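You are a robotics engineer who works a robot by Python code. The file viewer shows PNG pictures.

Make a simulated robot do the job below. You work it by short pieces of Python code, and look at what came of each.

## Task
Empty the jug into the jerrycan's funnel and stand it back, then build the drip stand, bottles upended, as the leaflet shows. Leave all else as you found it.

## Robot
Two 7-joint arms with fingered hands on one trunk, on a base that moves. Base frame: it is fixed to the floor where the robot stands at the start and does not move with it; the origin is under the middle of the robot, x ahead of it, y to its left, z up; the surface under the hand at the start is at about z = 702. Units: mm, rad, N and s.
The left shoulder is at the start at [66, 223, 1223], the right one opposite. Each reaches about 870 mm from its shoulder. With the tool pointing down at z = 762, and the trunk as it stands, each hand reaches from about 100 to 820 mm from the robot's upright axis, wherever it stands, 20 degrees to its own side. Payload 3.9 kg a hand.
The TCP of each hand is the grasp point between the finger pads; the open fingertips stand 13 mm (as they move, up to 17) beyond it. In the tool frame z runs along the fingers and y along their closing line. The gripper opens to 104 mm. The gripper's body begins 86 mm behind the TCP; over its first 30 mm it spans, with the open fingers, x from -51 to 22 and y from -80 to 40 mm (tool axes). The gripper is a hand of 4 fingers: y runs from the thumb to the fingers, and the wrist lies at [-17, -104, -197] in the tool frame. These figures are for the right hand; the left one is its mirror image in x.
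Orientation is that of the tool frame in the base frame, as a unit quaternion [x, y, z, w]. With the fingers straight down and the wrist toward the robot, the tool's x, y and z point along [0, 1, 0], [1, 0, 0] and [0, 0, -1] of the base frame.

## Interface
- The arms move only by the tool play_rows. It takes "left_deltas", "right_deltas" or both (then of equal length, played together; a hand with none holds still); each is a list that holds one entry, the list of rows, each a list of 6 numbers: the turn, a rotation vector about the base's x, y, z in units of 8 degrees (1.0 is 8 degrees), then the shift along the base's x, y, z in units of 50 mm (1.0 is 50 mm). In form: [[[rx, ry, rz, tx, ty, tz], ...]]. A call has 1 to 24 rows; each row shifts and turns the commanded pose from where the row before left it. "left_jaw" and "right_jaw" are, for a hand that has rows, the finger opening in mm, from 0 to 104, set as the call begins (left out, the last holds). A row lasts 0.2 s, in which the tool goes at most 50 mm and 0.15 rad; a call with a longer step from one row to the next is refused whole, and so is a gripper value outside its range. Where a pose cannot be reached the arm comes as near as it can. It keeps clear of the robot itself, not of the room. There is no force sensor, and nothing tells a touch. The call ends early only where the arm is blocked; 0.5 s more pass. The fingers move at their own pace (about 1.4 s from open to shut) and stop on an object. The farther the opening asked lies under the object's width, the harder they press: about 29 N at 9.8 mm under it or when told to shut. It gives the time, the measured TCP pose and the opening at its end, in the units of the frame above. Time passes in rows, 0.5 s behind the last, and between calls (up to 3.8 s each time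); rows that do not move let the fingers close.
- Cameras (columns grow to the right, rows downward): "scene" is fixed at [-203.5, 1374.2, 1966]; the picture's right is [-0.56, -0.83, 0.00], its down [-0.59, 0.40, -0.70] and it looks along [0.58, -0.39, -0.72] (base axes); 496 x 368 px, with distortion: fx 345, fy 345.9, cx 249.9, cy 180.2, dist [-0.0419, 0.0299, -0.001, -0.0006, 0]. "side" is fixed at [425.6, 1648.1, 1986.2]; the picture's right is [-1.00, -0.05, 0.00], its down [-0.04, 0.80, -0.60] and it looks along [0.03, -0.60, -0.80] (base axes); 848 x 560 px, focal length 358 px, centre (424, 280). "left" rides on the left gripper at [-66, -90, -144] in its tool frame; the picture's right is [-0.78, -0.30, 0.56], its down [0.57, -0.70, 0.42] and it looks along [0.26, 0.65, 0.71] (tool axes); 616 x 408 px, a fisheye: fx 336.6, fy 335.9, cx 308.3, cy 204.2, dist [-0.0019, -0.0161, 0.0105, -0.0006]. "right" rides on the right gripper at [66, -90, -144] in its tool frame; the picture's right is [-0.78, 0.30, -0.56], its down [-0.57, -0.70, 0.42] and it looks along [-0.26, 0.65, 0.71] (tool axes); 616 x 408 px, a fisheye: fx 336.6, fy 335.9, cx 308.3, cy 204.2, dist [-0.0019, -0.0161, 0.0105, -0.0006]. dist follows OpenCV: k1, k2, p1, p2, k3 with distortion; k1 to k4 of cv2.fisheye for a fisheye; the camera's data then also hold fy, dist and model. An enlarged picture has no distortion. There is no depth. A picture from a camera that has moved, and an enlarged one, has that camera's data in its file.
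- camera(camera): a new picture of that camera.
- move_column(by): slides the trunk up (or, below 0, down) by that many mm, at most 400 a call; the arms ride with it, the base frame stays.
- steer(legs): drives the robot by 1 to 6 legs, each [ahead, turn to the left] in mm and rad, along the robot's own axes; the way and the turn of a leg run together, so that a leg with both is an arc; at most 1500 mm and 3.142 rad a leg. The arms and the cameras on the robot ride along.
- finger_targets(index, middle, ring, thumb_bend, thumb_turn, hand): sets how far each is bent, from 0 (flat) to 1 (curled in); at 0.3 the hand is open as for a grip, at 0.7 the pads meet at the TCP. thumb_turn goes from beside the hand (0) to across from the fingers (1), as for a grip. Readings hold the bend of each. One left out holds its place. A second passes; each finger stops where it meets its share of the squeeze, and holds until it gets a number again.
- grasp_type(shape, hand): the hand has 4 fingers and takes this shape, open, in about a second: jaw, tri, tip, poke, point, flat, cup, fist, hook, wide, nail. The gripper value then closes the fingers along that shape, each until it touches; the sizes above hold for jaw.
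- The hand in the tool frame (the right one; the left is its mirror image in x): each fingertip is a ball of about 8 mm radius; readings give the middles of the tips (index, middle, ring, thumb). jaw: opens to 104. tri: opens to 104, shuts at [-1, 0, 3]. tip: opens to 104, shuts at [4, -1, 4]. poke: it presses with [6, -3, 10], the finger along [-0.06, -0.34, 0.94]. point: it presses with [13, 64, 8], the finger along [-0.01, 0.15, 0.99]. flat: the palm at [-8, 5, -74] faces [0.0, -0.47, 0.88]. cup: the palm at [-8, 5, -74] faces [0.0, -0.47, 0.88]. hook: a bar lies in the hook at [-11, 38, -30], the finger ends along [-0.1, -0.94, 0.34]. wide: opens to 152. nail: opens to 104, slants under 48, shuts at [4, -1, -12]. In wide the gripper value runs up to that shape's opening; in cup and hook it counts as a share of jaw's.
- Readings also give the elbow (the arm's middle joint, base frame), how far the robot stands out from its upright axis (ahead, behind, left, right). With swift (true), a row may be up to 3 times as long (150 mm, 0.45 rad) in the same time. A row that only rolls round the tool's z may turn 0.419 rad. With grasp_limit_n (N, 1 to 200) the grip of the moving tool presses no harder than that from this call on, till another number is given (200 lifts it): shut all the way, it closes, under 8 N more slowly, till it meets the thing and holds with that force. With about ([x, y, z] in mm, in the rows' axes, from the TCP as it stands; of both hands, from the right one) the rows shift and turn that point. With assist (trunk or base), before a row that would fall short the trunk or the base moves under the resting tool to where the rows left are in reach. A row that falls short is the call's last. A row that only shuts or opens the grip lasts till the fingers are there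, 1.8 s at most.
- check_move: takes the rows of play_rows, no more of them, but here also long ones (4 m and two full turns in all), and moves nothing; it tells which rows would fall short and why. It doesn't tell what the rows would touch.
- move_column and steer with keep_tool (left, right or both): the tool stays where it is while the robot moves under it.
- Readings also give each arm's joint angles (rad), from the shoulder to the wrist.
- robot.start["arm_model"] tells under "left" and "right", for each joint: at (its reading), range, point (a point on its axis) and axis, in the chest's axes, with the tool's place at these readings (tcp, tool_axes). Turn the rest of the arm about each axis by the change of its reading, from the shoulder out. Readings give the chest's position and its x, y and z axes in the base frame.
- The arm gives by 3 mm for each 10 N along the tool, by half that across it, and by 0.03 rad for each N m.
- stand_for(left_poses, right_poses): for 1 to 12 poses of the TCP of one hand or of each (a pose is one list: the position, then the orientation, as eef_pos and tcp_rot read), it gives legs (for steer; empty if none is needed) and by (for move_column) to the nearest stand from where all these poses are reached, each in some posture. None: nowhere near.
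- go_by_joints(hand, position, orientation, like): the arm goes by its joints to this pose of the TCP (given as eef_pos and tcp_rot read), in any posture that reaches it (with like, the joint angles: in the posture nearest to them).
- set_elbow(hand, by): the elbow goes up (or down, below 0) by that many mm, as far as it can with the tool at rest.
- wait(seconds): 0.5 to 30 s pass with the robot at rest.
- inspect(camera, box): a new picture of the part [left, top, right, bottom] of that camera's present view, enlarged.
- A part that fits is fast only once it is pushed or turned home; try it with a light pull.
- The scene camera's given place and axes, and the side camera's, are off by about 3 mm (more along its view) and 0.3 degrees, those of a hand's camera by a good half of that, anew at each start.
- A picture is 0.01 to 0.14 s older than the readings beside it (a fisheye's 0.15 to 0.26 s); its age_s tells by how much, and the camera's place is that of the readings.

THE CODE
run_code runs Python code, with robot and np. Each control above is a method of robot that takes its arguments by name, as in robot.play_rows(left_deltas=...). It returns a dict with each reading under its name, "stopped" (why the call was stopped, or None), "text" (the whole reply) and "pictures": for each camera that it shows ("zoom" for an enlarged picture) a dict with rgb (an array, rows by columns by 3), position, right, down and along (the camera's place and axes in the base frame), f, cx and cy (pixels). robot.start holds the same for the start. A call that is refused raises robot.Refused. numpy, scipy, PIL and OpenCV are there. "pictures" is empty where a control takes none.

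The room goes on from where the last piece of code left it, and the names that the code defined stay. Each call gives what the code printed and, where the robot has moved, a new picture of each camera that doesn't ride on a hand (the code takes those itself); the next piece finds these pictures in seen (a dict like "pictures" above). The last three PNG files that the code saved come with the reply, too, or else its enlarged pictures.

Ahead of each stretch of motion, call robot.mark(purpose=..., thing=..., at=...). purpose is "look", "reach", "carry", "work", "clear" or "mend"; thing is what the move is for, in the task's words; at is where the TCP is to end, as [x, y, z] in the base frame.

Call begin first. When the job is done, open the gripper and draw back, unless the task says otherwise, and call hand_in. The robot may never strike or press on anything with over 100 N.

Request:
begin()

```text
The code runs in /workdir/runs/start0.
time: 0.0
left_eef_pos: [341.9, 500.3, 1329.5]
left_tcp_rot: [0.707, 0.707, 0.0, 0.001]
left_finger_gap: 103.6
left_shape: jaw
left_bend: [0.3, 0.3, 0.3, 0.3, 0.98]
left_fingertips: [[-11.7, 59.7, 3.0], [10.3, 60.3, 3.8], [34.6, 60.8, 0.5], [0.3, -60.0, 1.5]]
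left_joint angles: [-0.218, 1.477, 1.26, 1.937, 1.707, -1.958, 0.271]
left_elbow: [55.3, 516.3, 1223.5]
right_eef_pos: [545.4, 30.1, 1341.9]
right_tcp_rot: [0.707, 0.707, -0.001, 0.0]
right_finger_gap: 103.4
right_shape: jaw
right_bend: [0.3, 0.3, 0.3, 0.3, 0.98]
right_fingertips: [[11.8, 59.2, 3.6], [-11.9, 59.3, 4.1], [-35.2, 59.1, -0.8], [-0.5, -59.7, 1.2]]
right_joint angles: [1.897, 0.709, -0.899, 1.292, -1.862, 1.805, -2.222]
right_elbow: [344.4, -272.7, 1378.6]
trunk travel left (down, up): [-675.0, 265.0]
robot x, y, heading: [1.6, -3.8, -0.001]
stands out: [623.0, 235.0, 573.0, 351.0]
chest position: [0.5, 1.0, 1221.9]
chest axes: [[1.0, 0.0, -0.0002], [0.0, 1.0, -0.0002], [0.0002, 0.0002, 1.0]]
at 0 s; pictures: scene, side
```

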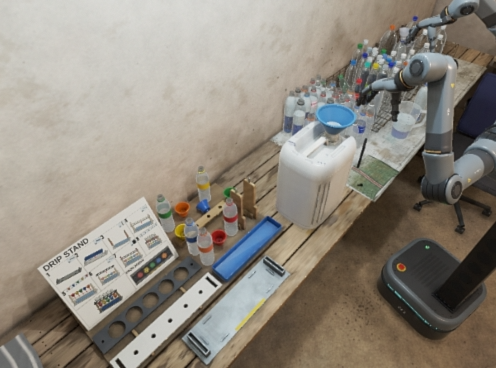

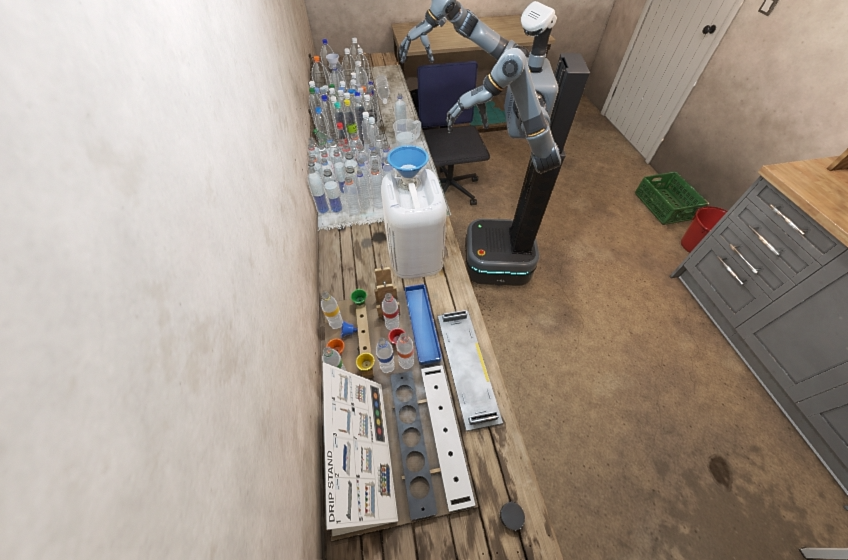

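```python
from PIL import Image
import cv2, json
print(robot.start.keys())
print(robot.start["arm_model"])
def save(p,name,scale=1):
    im=Image.fromarray(p['rgb'])
    if scale!=1: im=im.resize((int(im.width*scale),int(im.height*scale)),Image.LANCZOS)
    im.save(name)
def zoom(cam,box,name=None):
    r=robot.inspect(camera=cam,box=box)
    p=r['pictures']['zoom']
    if name: save(p,name)
    return p
z1=zoom('scene',[30,190,190,340],'z1.png')
print({k:(v if k!='rgb' else v.shape) for k,v in z1.items()})
z2=zoom('side',[310,355,410,540],'z2.png')
z3=zoom('scene',[140,155,300,300],'z3.png')
```

```text
dict_keys(['stopped', 'text', 'time', 'left_eef_pos', 'left_tcp_rot', 'left_finger_gap', 'left_shape', 'left_bend', 'left_fingertips', 'left_joint angles', 'left_elbow', 'right_eef_pos', 'right_tcp_rot', 'right_finger_gap', 'right_shape', 'right_bend', 'right_fingertips', 'right_joint angles', 'right_elbow', 'trunk travel left (down, up)', 'robot x, y, heading', 'stands out', 'chest position', 'chest axes', 'pictures', 'arm_model'])
{'left': {'at': [-0.21747, 1.4762, 1.26048, 1.93662, 1.70641, -1.95808, 0.27035], 'range': [[-1.15192, 2.96706], [-0.40143, 2.56563], [-2.56563, 2.56563], [0.03491, 2.51327], [-2.86234, 2.86234], [-2.00713, 2.00713], [-3.00197, 3.00197]], 'point': [[69.8, 153.3, 0.1], [65.4, 222.7, 0.6], [58.2, 308.8, -6.9], [55.9, 513.2, 1.6], [111.7, 515.1, 99.9], [237.3, 517.1, 304.2], [270.4, 517.1, 260.2]], 'axis': [[0.0, -0.9553, -0.2957], [0.9765, 0.0638, -0.206], [0.083, -0.9929, 0.0857], [0.869, 0.03, -0.4939], [-0.4852, 0.2474, -0.8387], [-0.2136, -0.9636, -0.1607], [-0.6019, 0.0003, 0.7986]], 'slides': [False, False, False, False, False, False, False], 'tcp': [341.8, 500.3, 107.6], 'tool_axes': [[0.0004, 1.0, 0.0], [1.0, -0.0004, 0.0001], [0.0001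, 0.0, -1.0]]}, 'right': {'at': [1.89665, 0.7086, -0.89815, 1.29085, -1.86192, 1.80432, -2.22146], 'range': [[-1.15192, 2.96706], [-0.40143, 2.56563], [-2.56563, 2.56563], [0.03491, 2.51327], [-2.86234, 2.86234], [-2.00713, 2.00713], [-3.00197, 3.00197]], 'point': [[69.8, -153.7, 0.1], [89.3, -215.2, 26.0], [164.7, -240.7, 60.5], [343.5, -273.4, 154.4], [403.7, -204.7, 221.0], [441.4, 11.9, 316.6], [474.4, 12.0, 272.7]], 'axis': [[0.0, -0.9554, 0.2954], [0.3203, -0.2798, -0.905], [0.8693, -0.2928, 0.3982], [-0.4851, -0.3508, 0.801], [0.3314, 0.774, 0.5396], [-0.6359, 0.6057, -0.4783], [0.6014, 0.0005, -0.799]], 'slides': [False, False, False, False, False, False, False], 'tcp': [545.7, 28.9, 120.0], 'tool_axes': [[-0.0004, 1.0, 0.0004], [1.0, 0.0004, -0.0005], [-0.0005, 0.0004, -1.0]]}}
{'position': array([-203.5, 1374.2, 1966. ]), 'right': array([-0.5593, -0.829 ,  0.    ]), 'down': array([-0.593 ,  0.4001, -0.6987]), 'along': array([ 0.5792, -0.3908, -0.7154]), 'f': 836.0, 'cx': 590.8, 'cy': -23.8, 'age_s': 0.069, 'rgb': (369, 496, 3)}
at 0 s; pictures: z1.png, z2.png, z3.png
```

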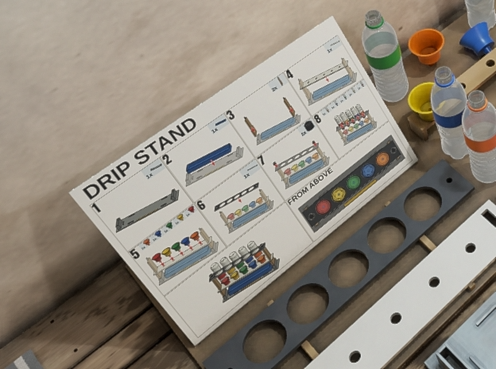

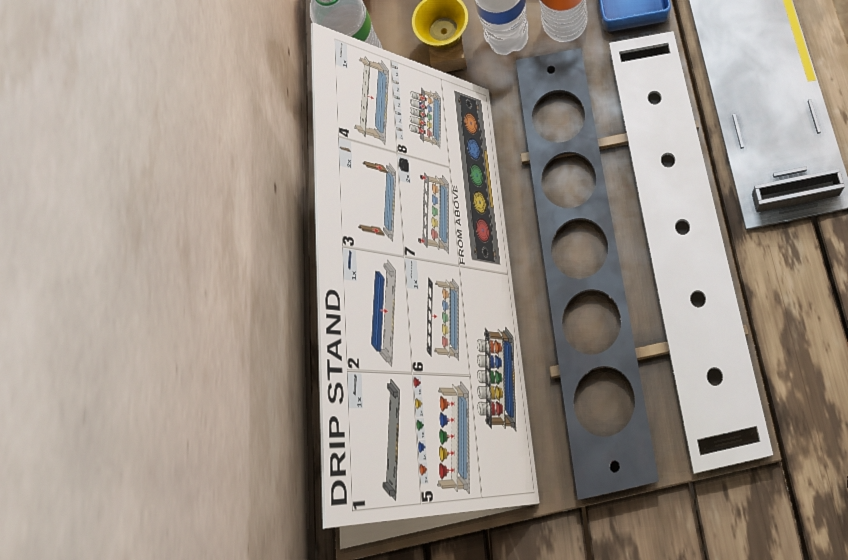

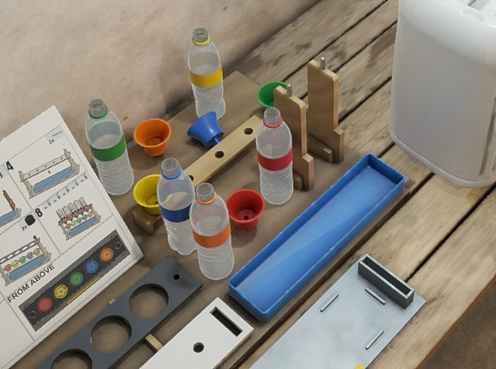

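```python
za=zoom('scene',[45,225,125,285]); zb=zoom('scene',[100,195,180,255]); zc=zoom('scene',[95,240,180,300]); zd=zoom('scene',[50,265,135,328])
def cat(ps,name,scale=2,cols=2):
    ims=[Image.fromarray(p['rgb'] if isinstance(p,dict) else p) for p in ps]
    ims=[im.resize((int(im.width*scale),int(im.height*scale)),Image.LANCZOS) for im in ims]
    w=max(i.width for i in ims);h=max(i.height for i in ims)
    rows=(len(ims)+cols-1)//cols
    out=Image.new('RGB',(w*cols,h*rows))
    for k,i in enumerate(ims): out.paste(i,((k%cols)*w,(k//cols)*h))
    out.save(name)
cat([za,zb,zd,zc],'z1.png',2)
s1=zoom('side',[320,355,400,445]); s2=zoom('side',[320,440,400,530])
print(s1['rgb'].shape,s1['f'])
cat([np.rot90(s2['rgb'],-1)],'z2.png',1.7,1)
cat([np.rot90(s1['rgb'],-1)],'z3.png',1.7,1)
```

```text
(560, 848, 3) 2228.7
at 0 s; pictures: z1.png, z2.png, z3.png
```

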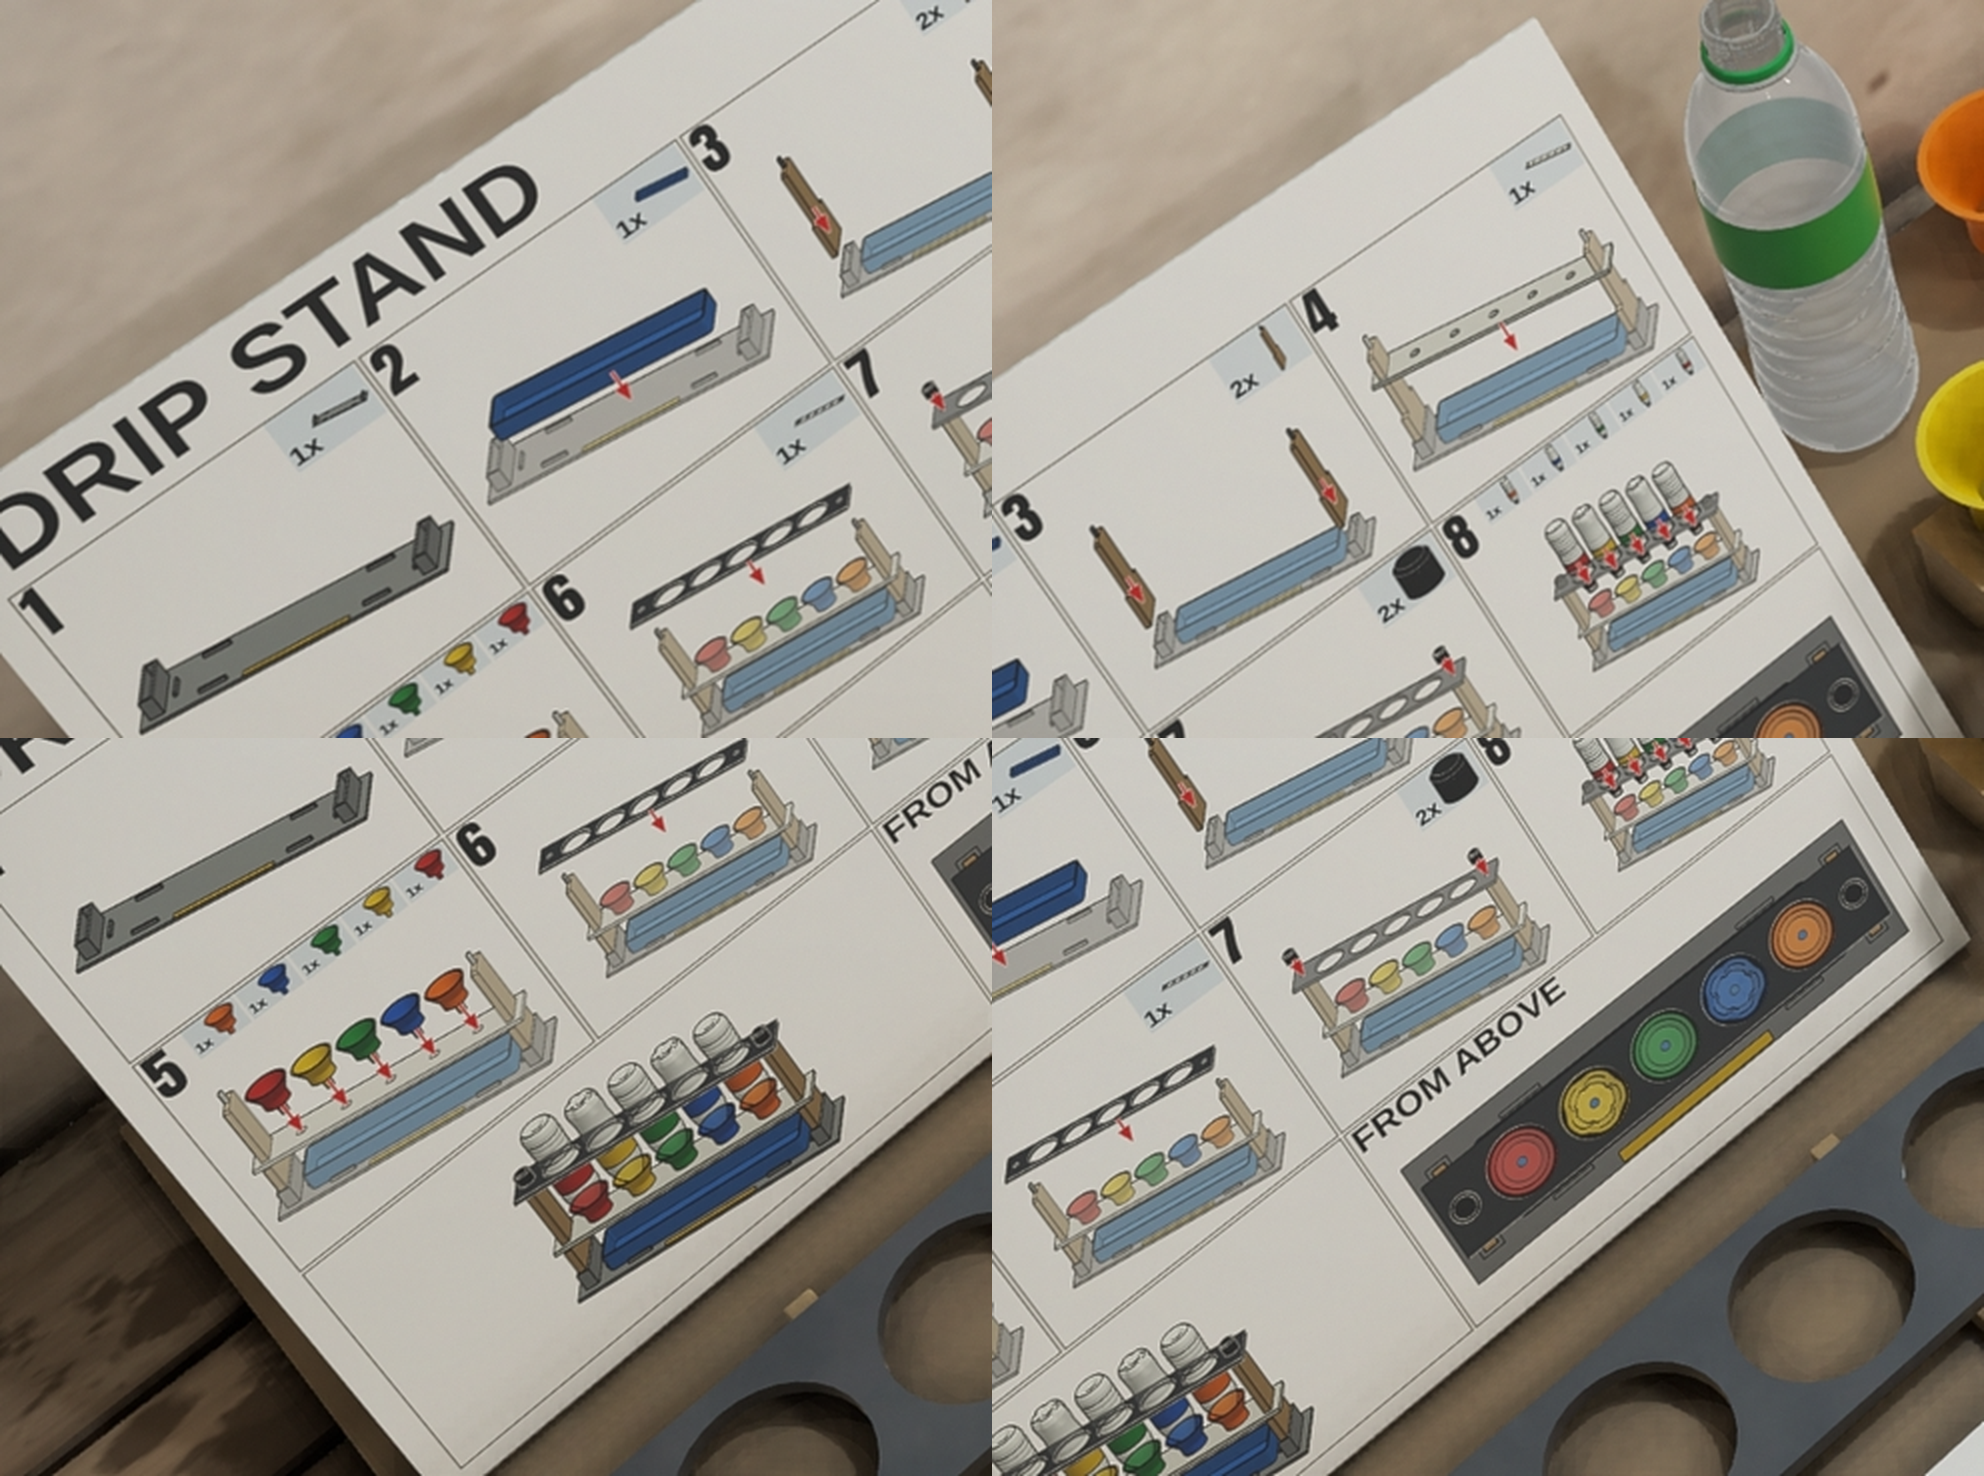

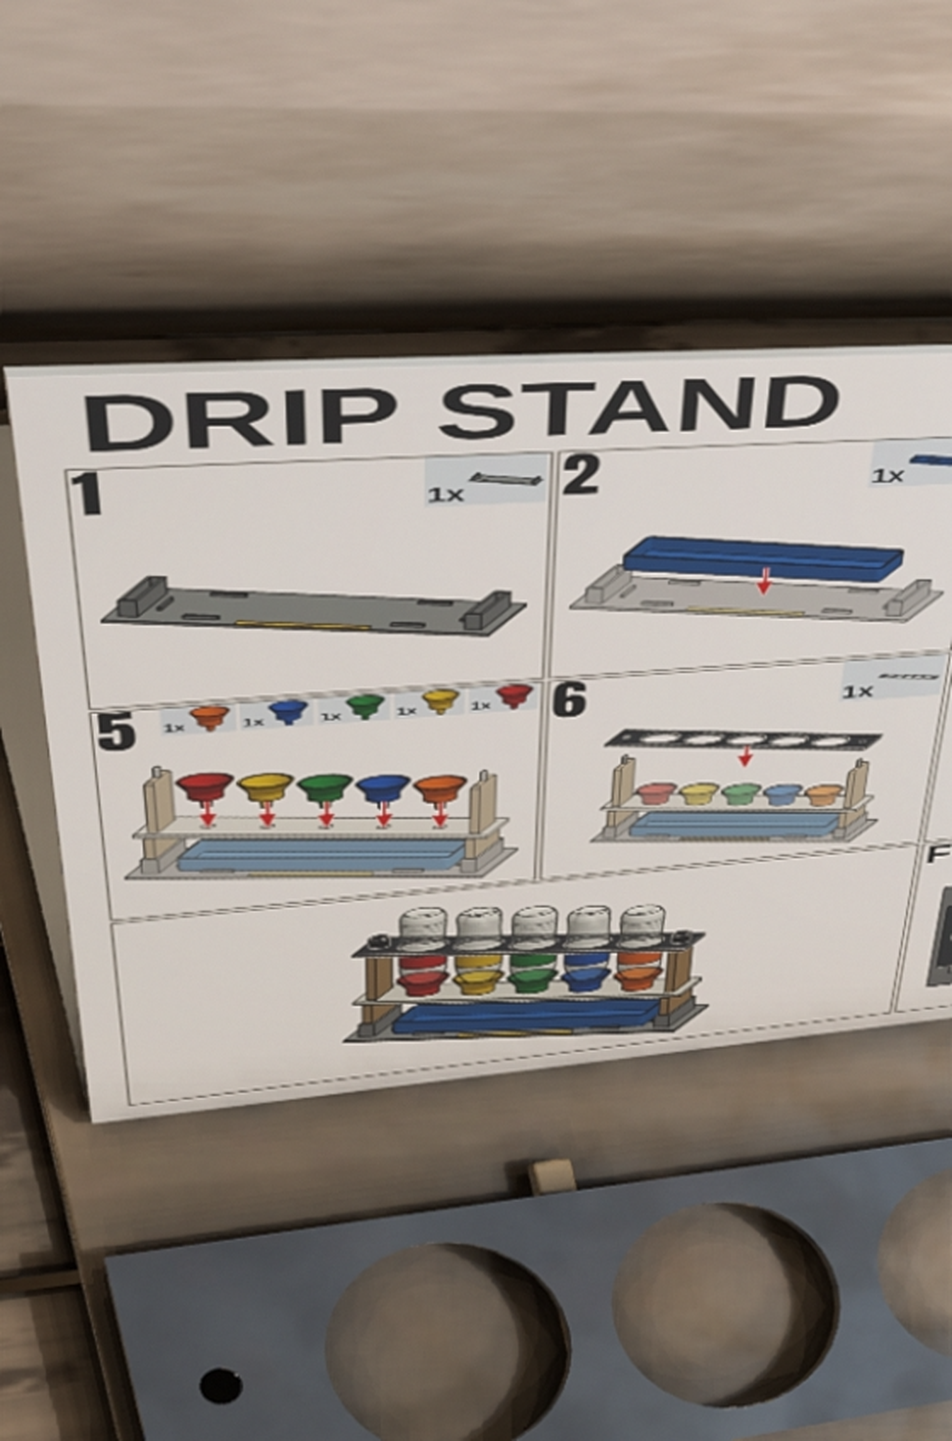

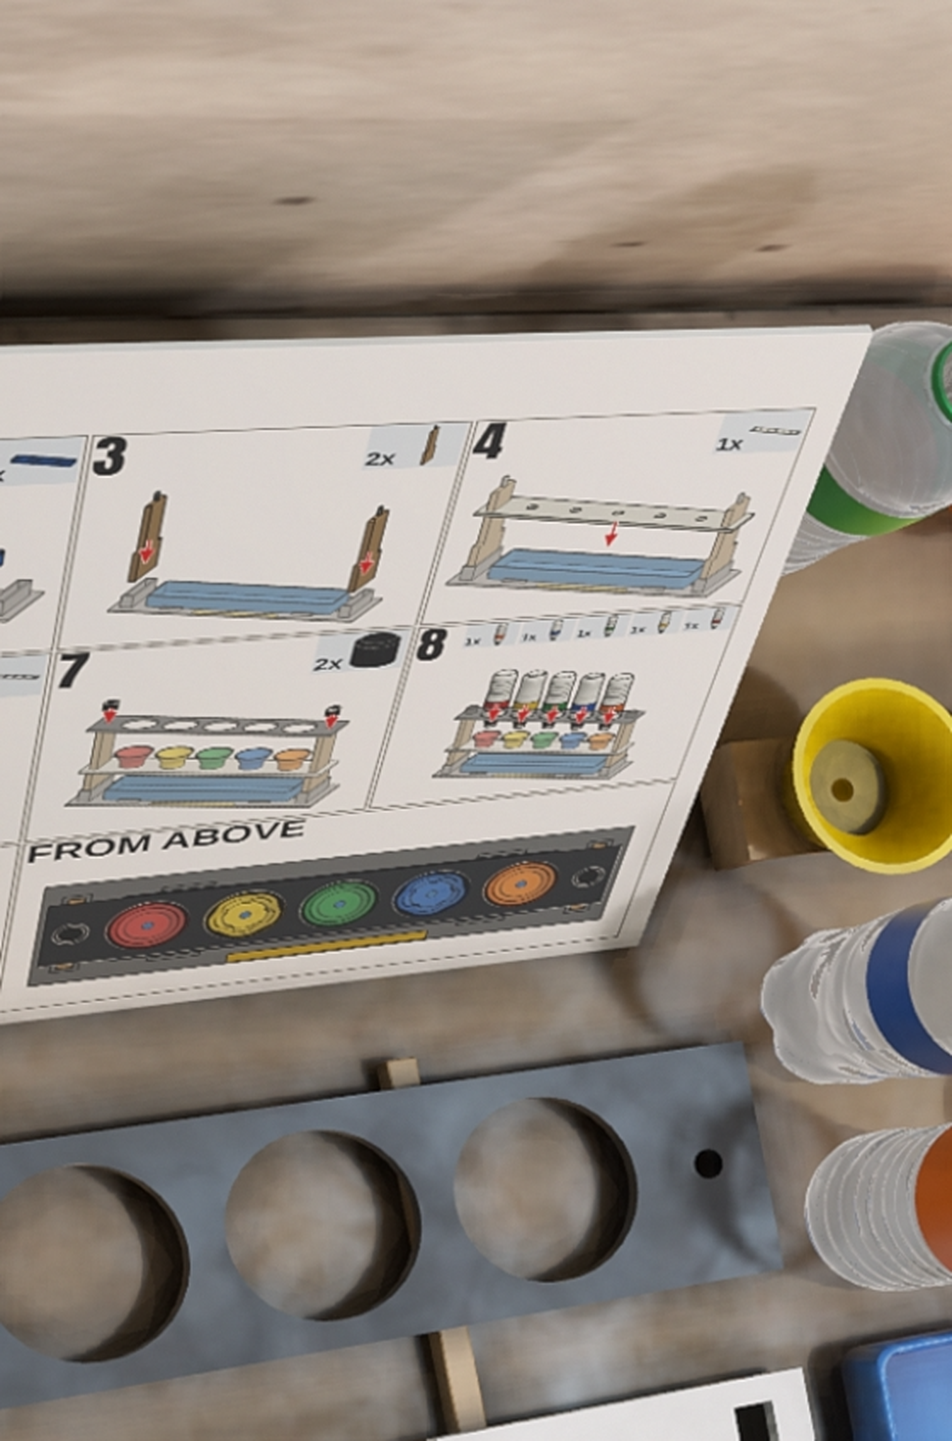

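```python
za=zoom('scene',[150,185,230,245]); zb=zoom('scene',[190,160,270,220]); zc=zoom('scene',[160,220,240,280]); zd=zoom('scene',[210,195,290,255])
cat([za,zb,zc,zd],'z1.png',2)
s1=zoom('side',[310,255,450,348]); s2=zoom('side',[310,300,450,393])
cat([s1],'z2.png',2,1)
cat([s2],'z3.png',2,1)
```

```text
at 0 s; pictures: z1.png, z2.png, z3.png
```

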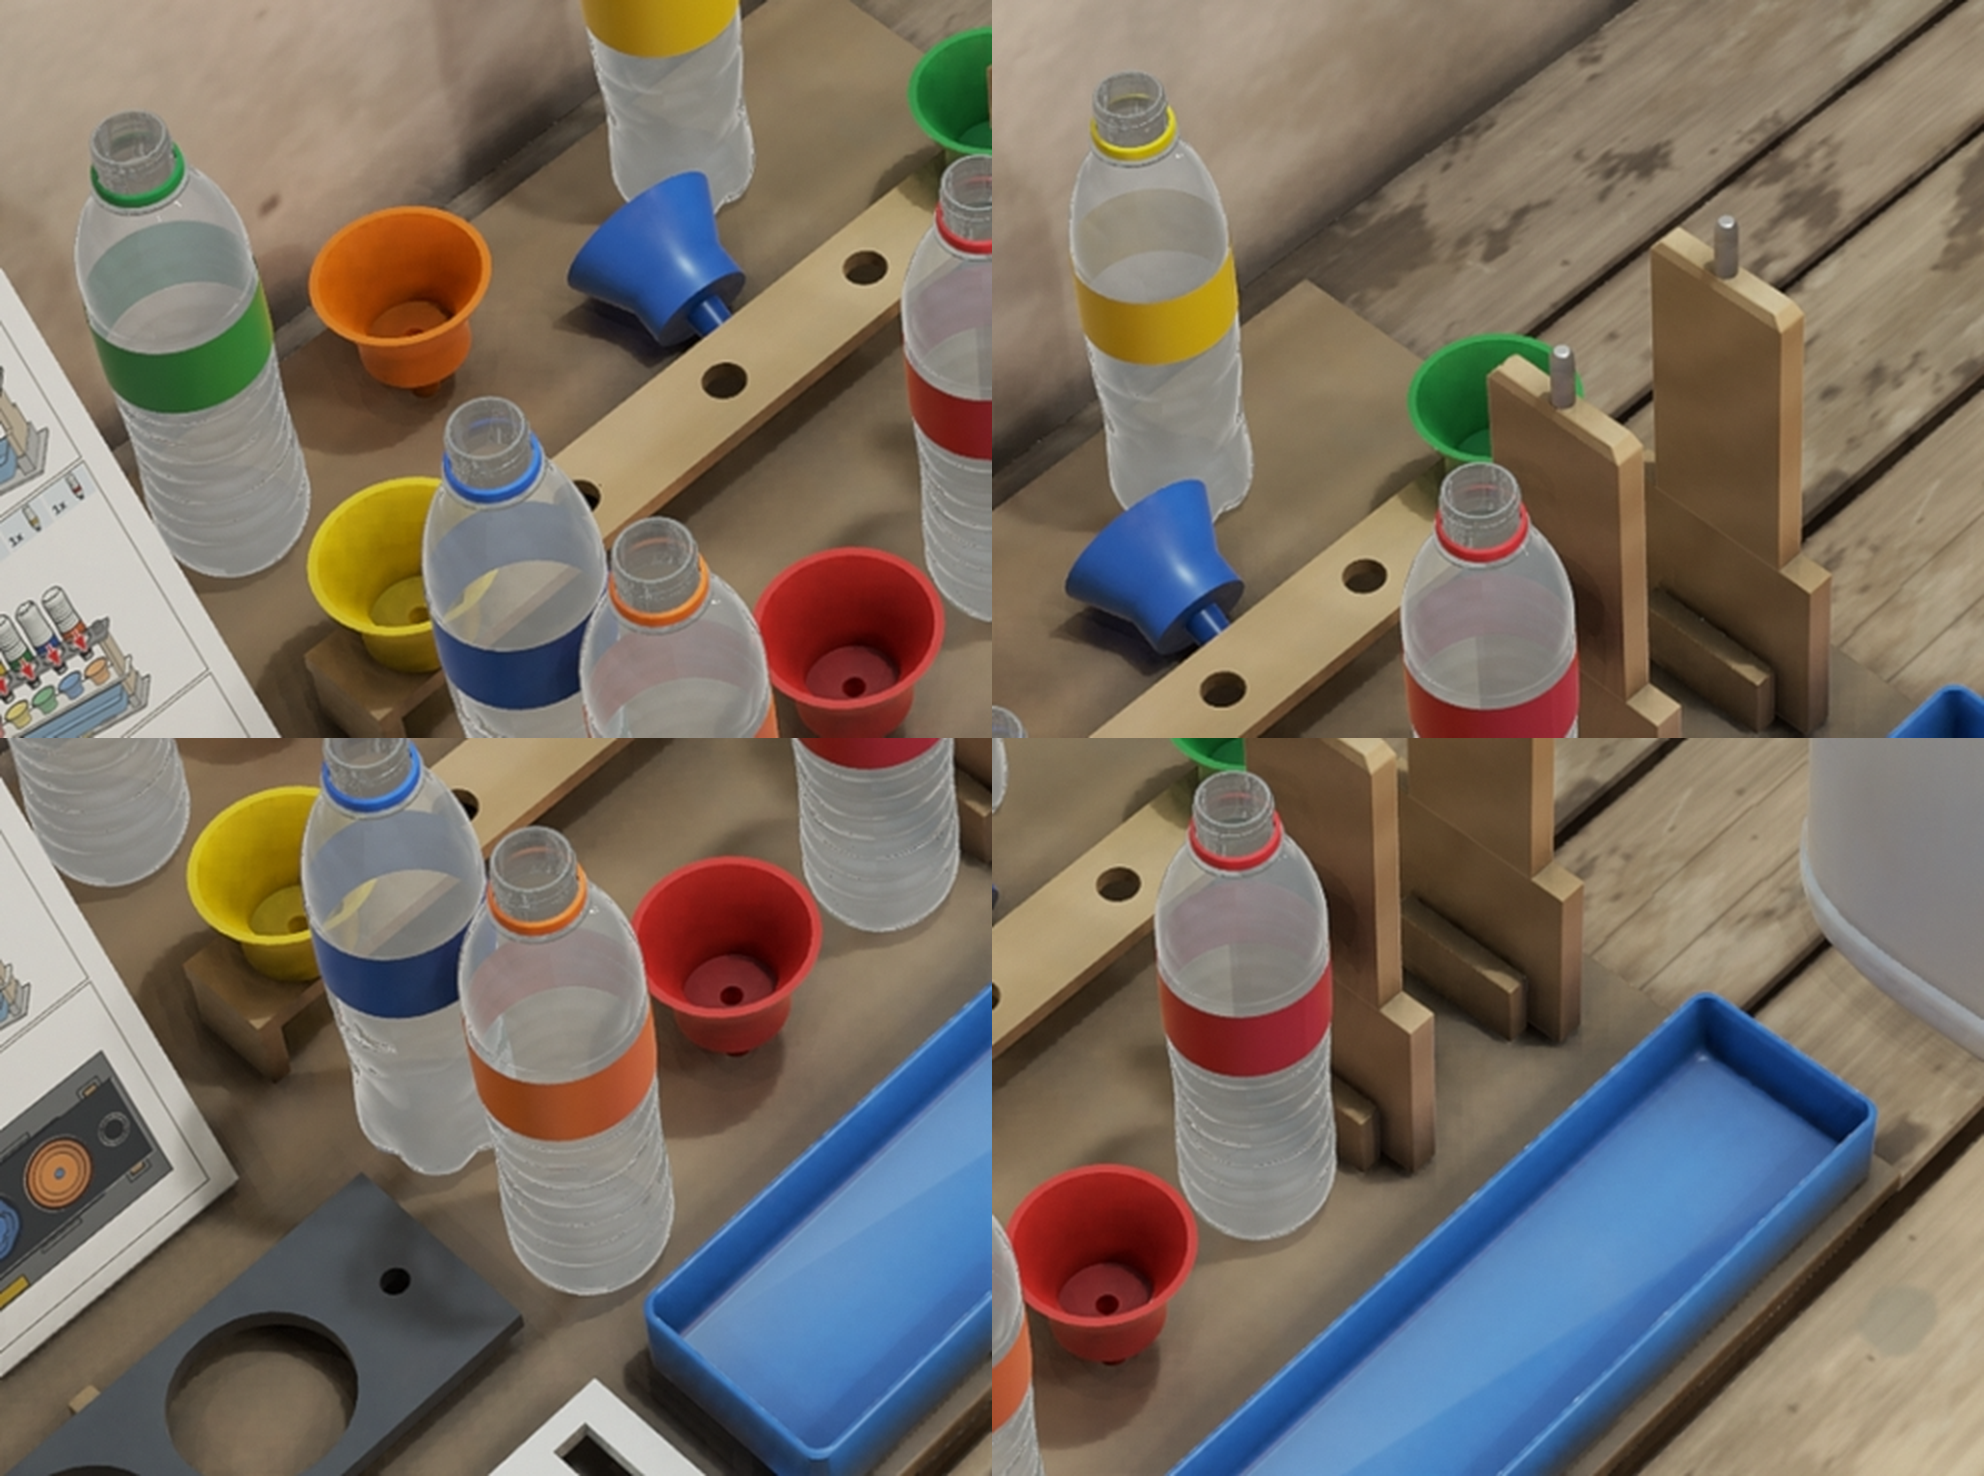

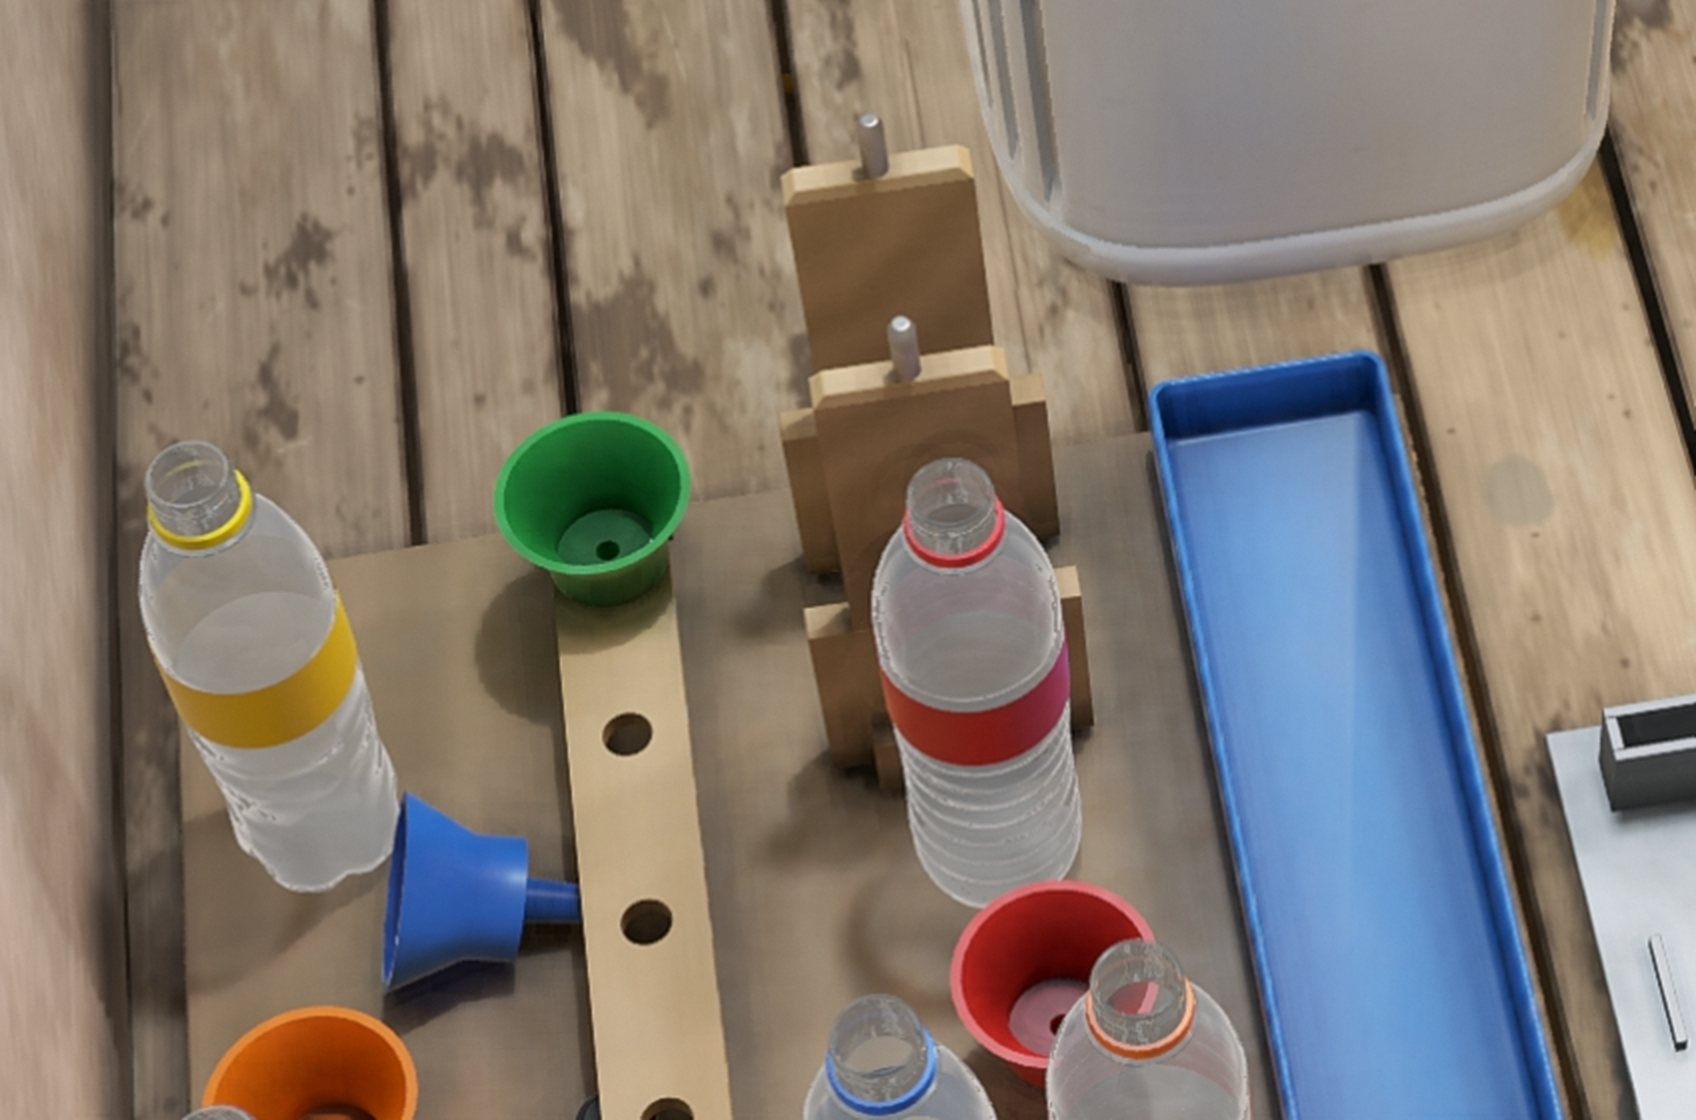

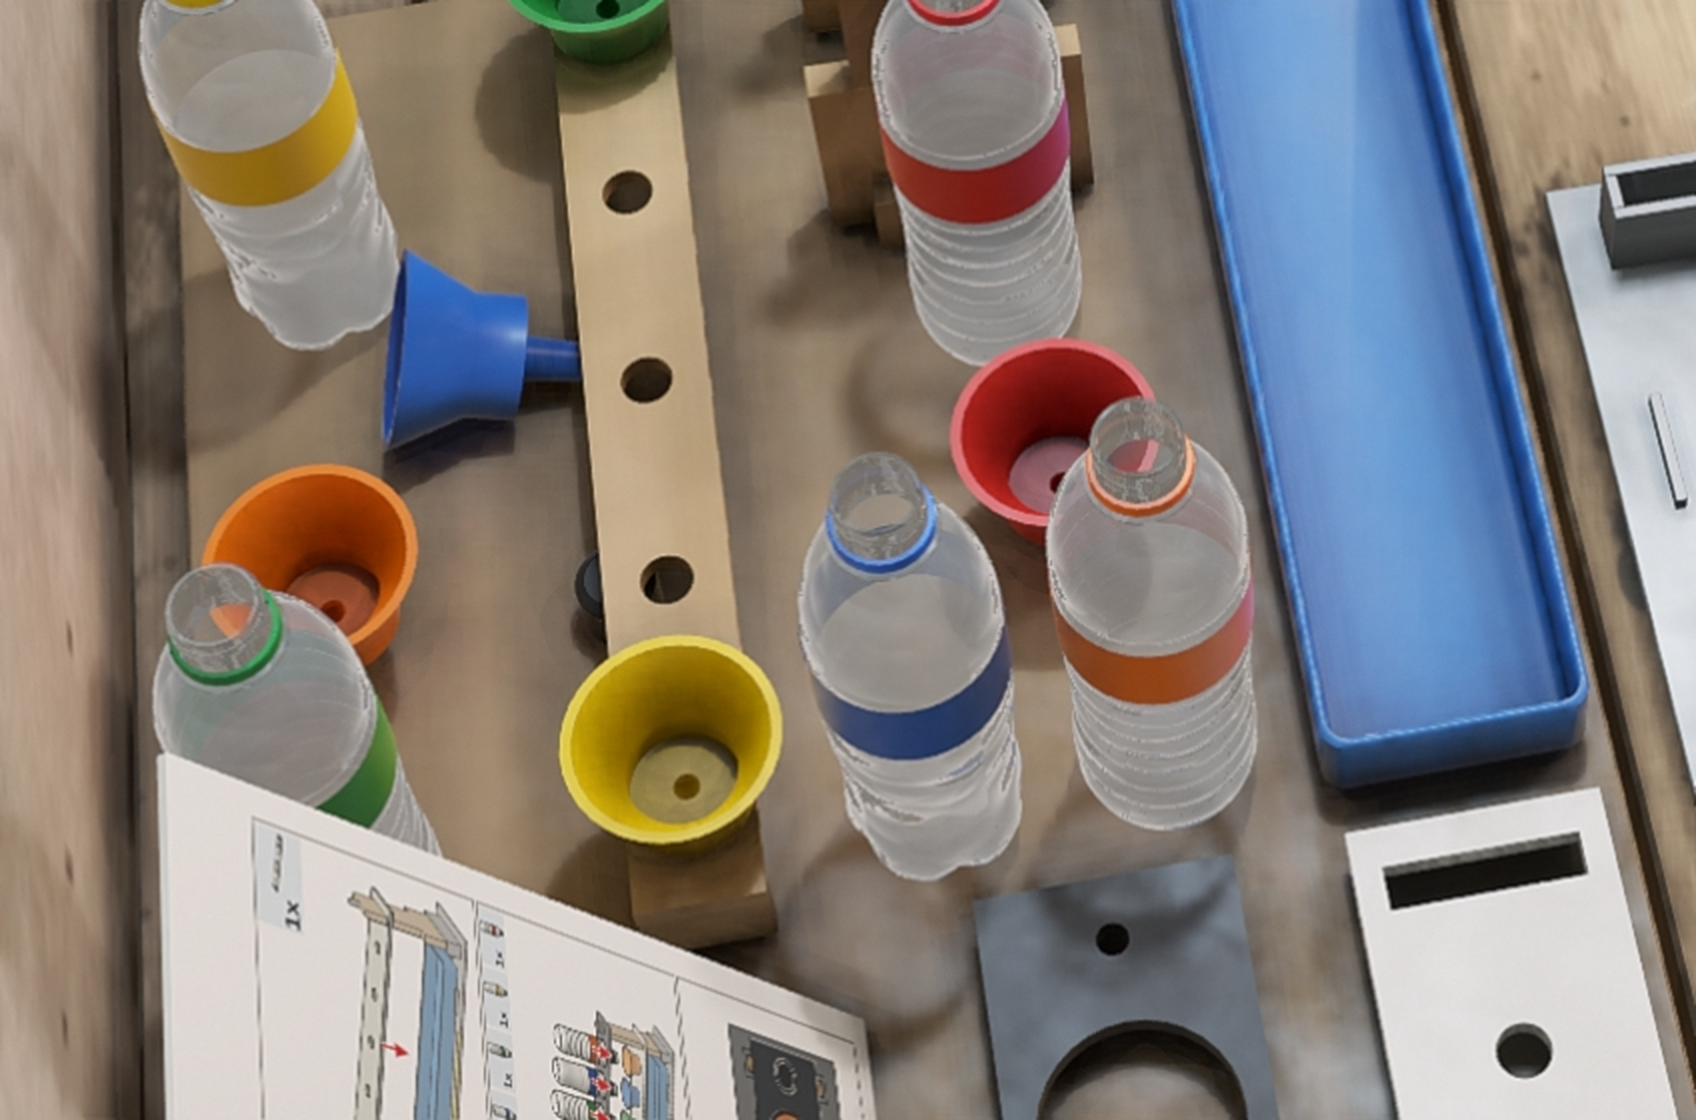

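```python
ja=zoom('scene',[350,80,440,150]); jb=zoom('scene',[295,90,385,160]); jc=zoom('scene',[270,60,440,230]); jd=zoom('scene',[330,120,430,210])
cat([ja,jb,jc,jd],'z1.png',2)
js1=zoom('side',[340,90,480,183]); js2=zoom('side',[330,130,490,290])
cat([js1],'z2.png',2,1)
cat([js2],'z3.png',2,1)
```

```text
at 0 s; pictures: z1.png, z2.png, z3.png
```

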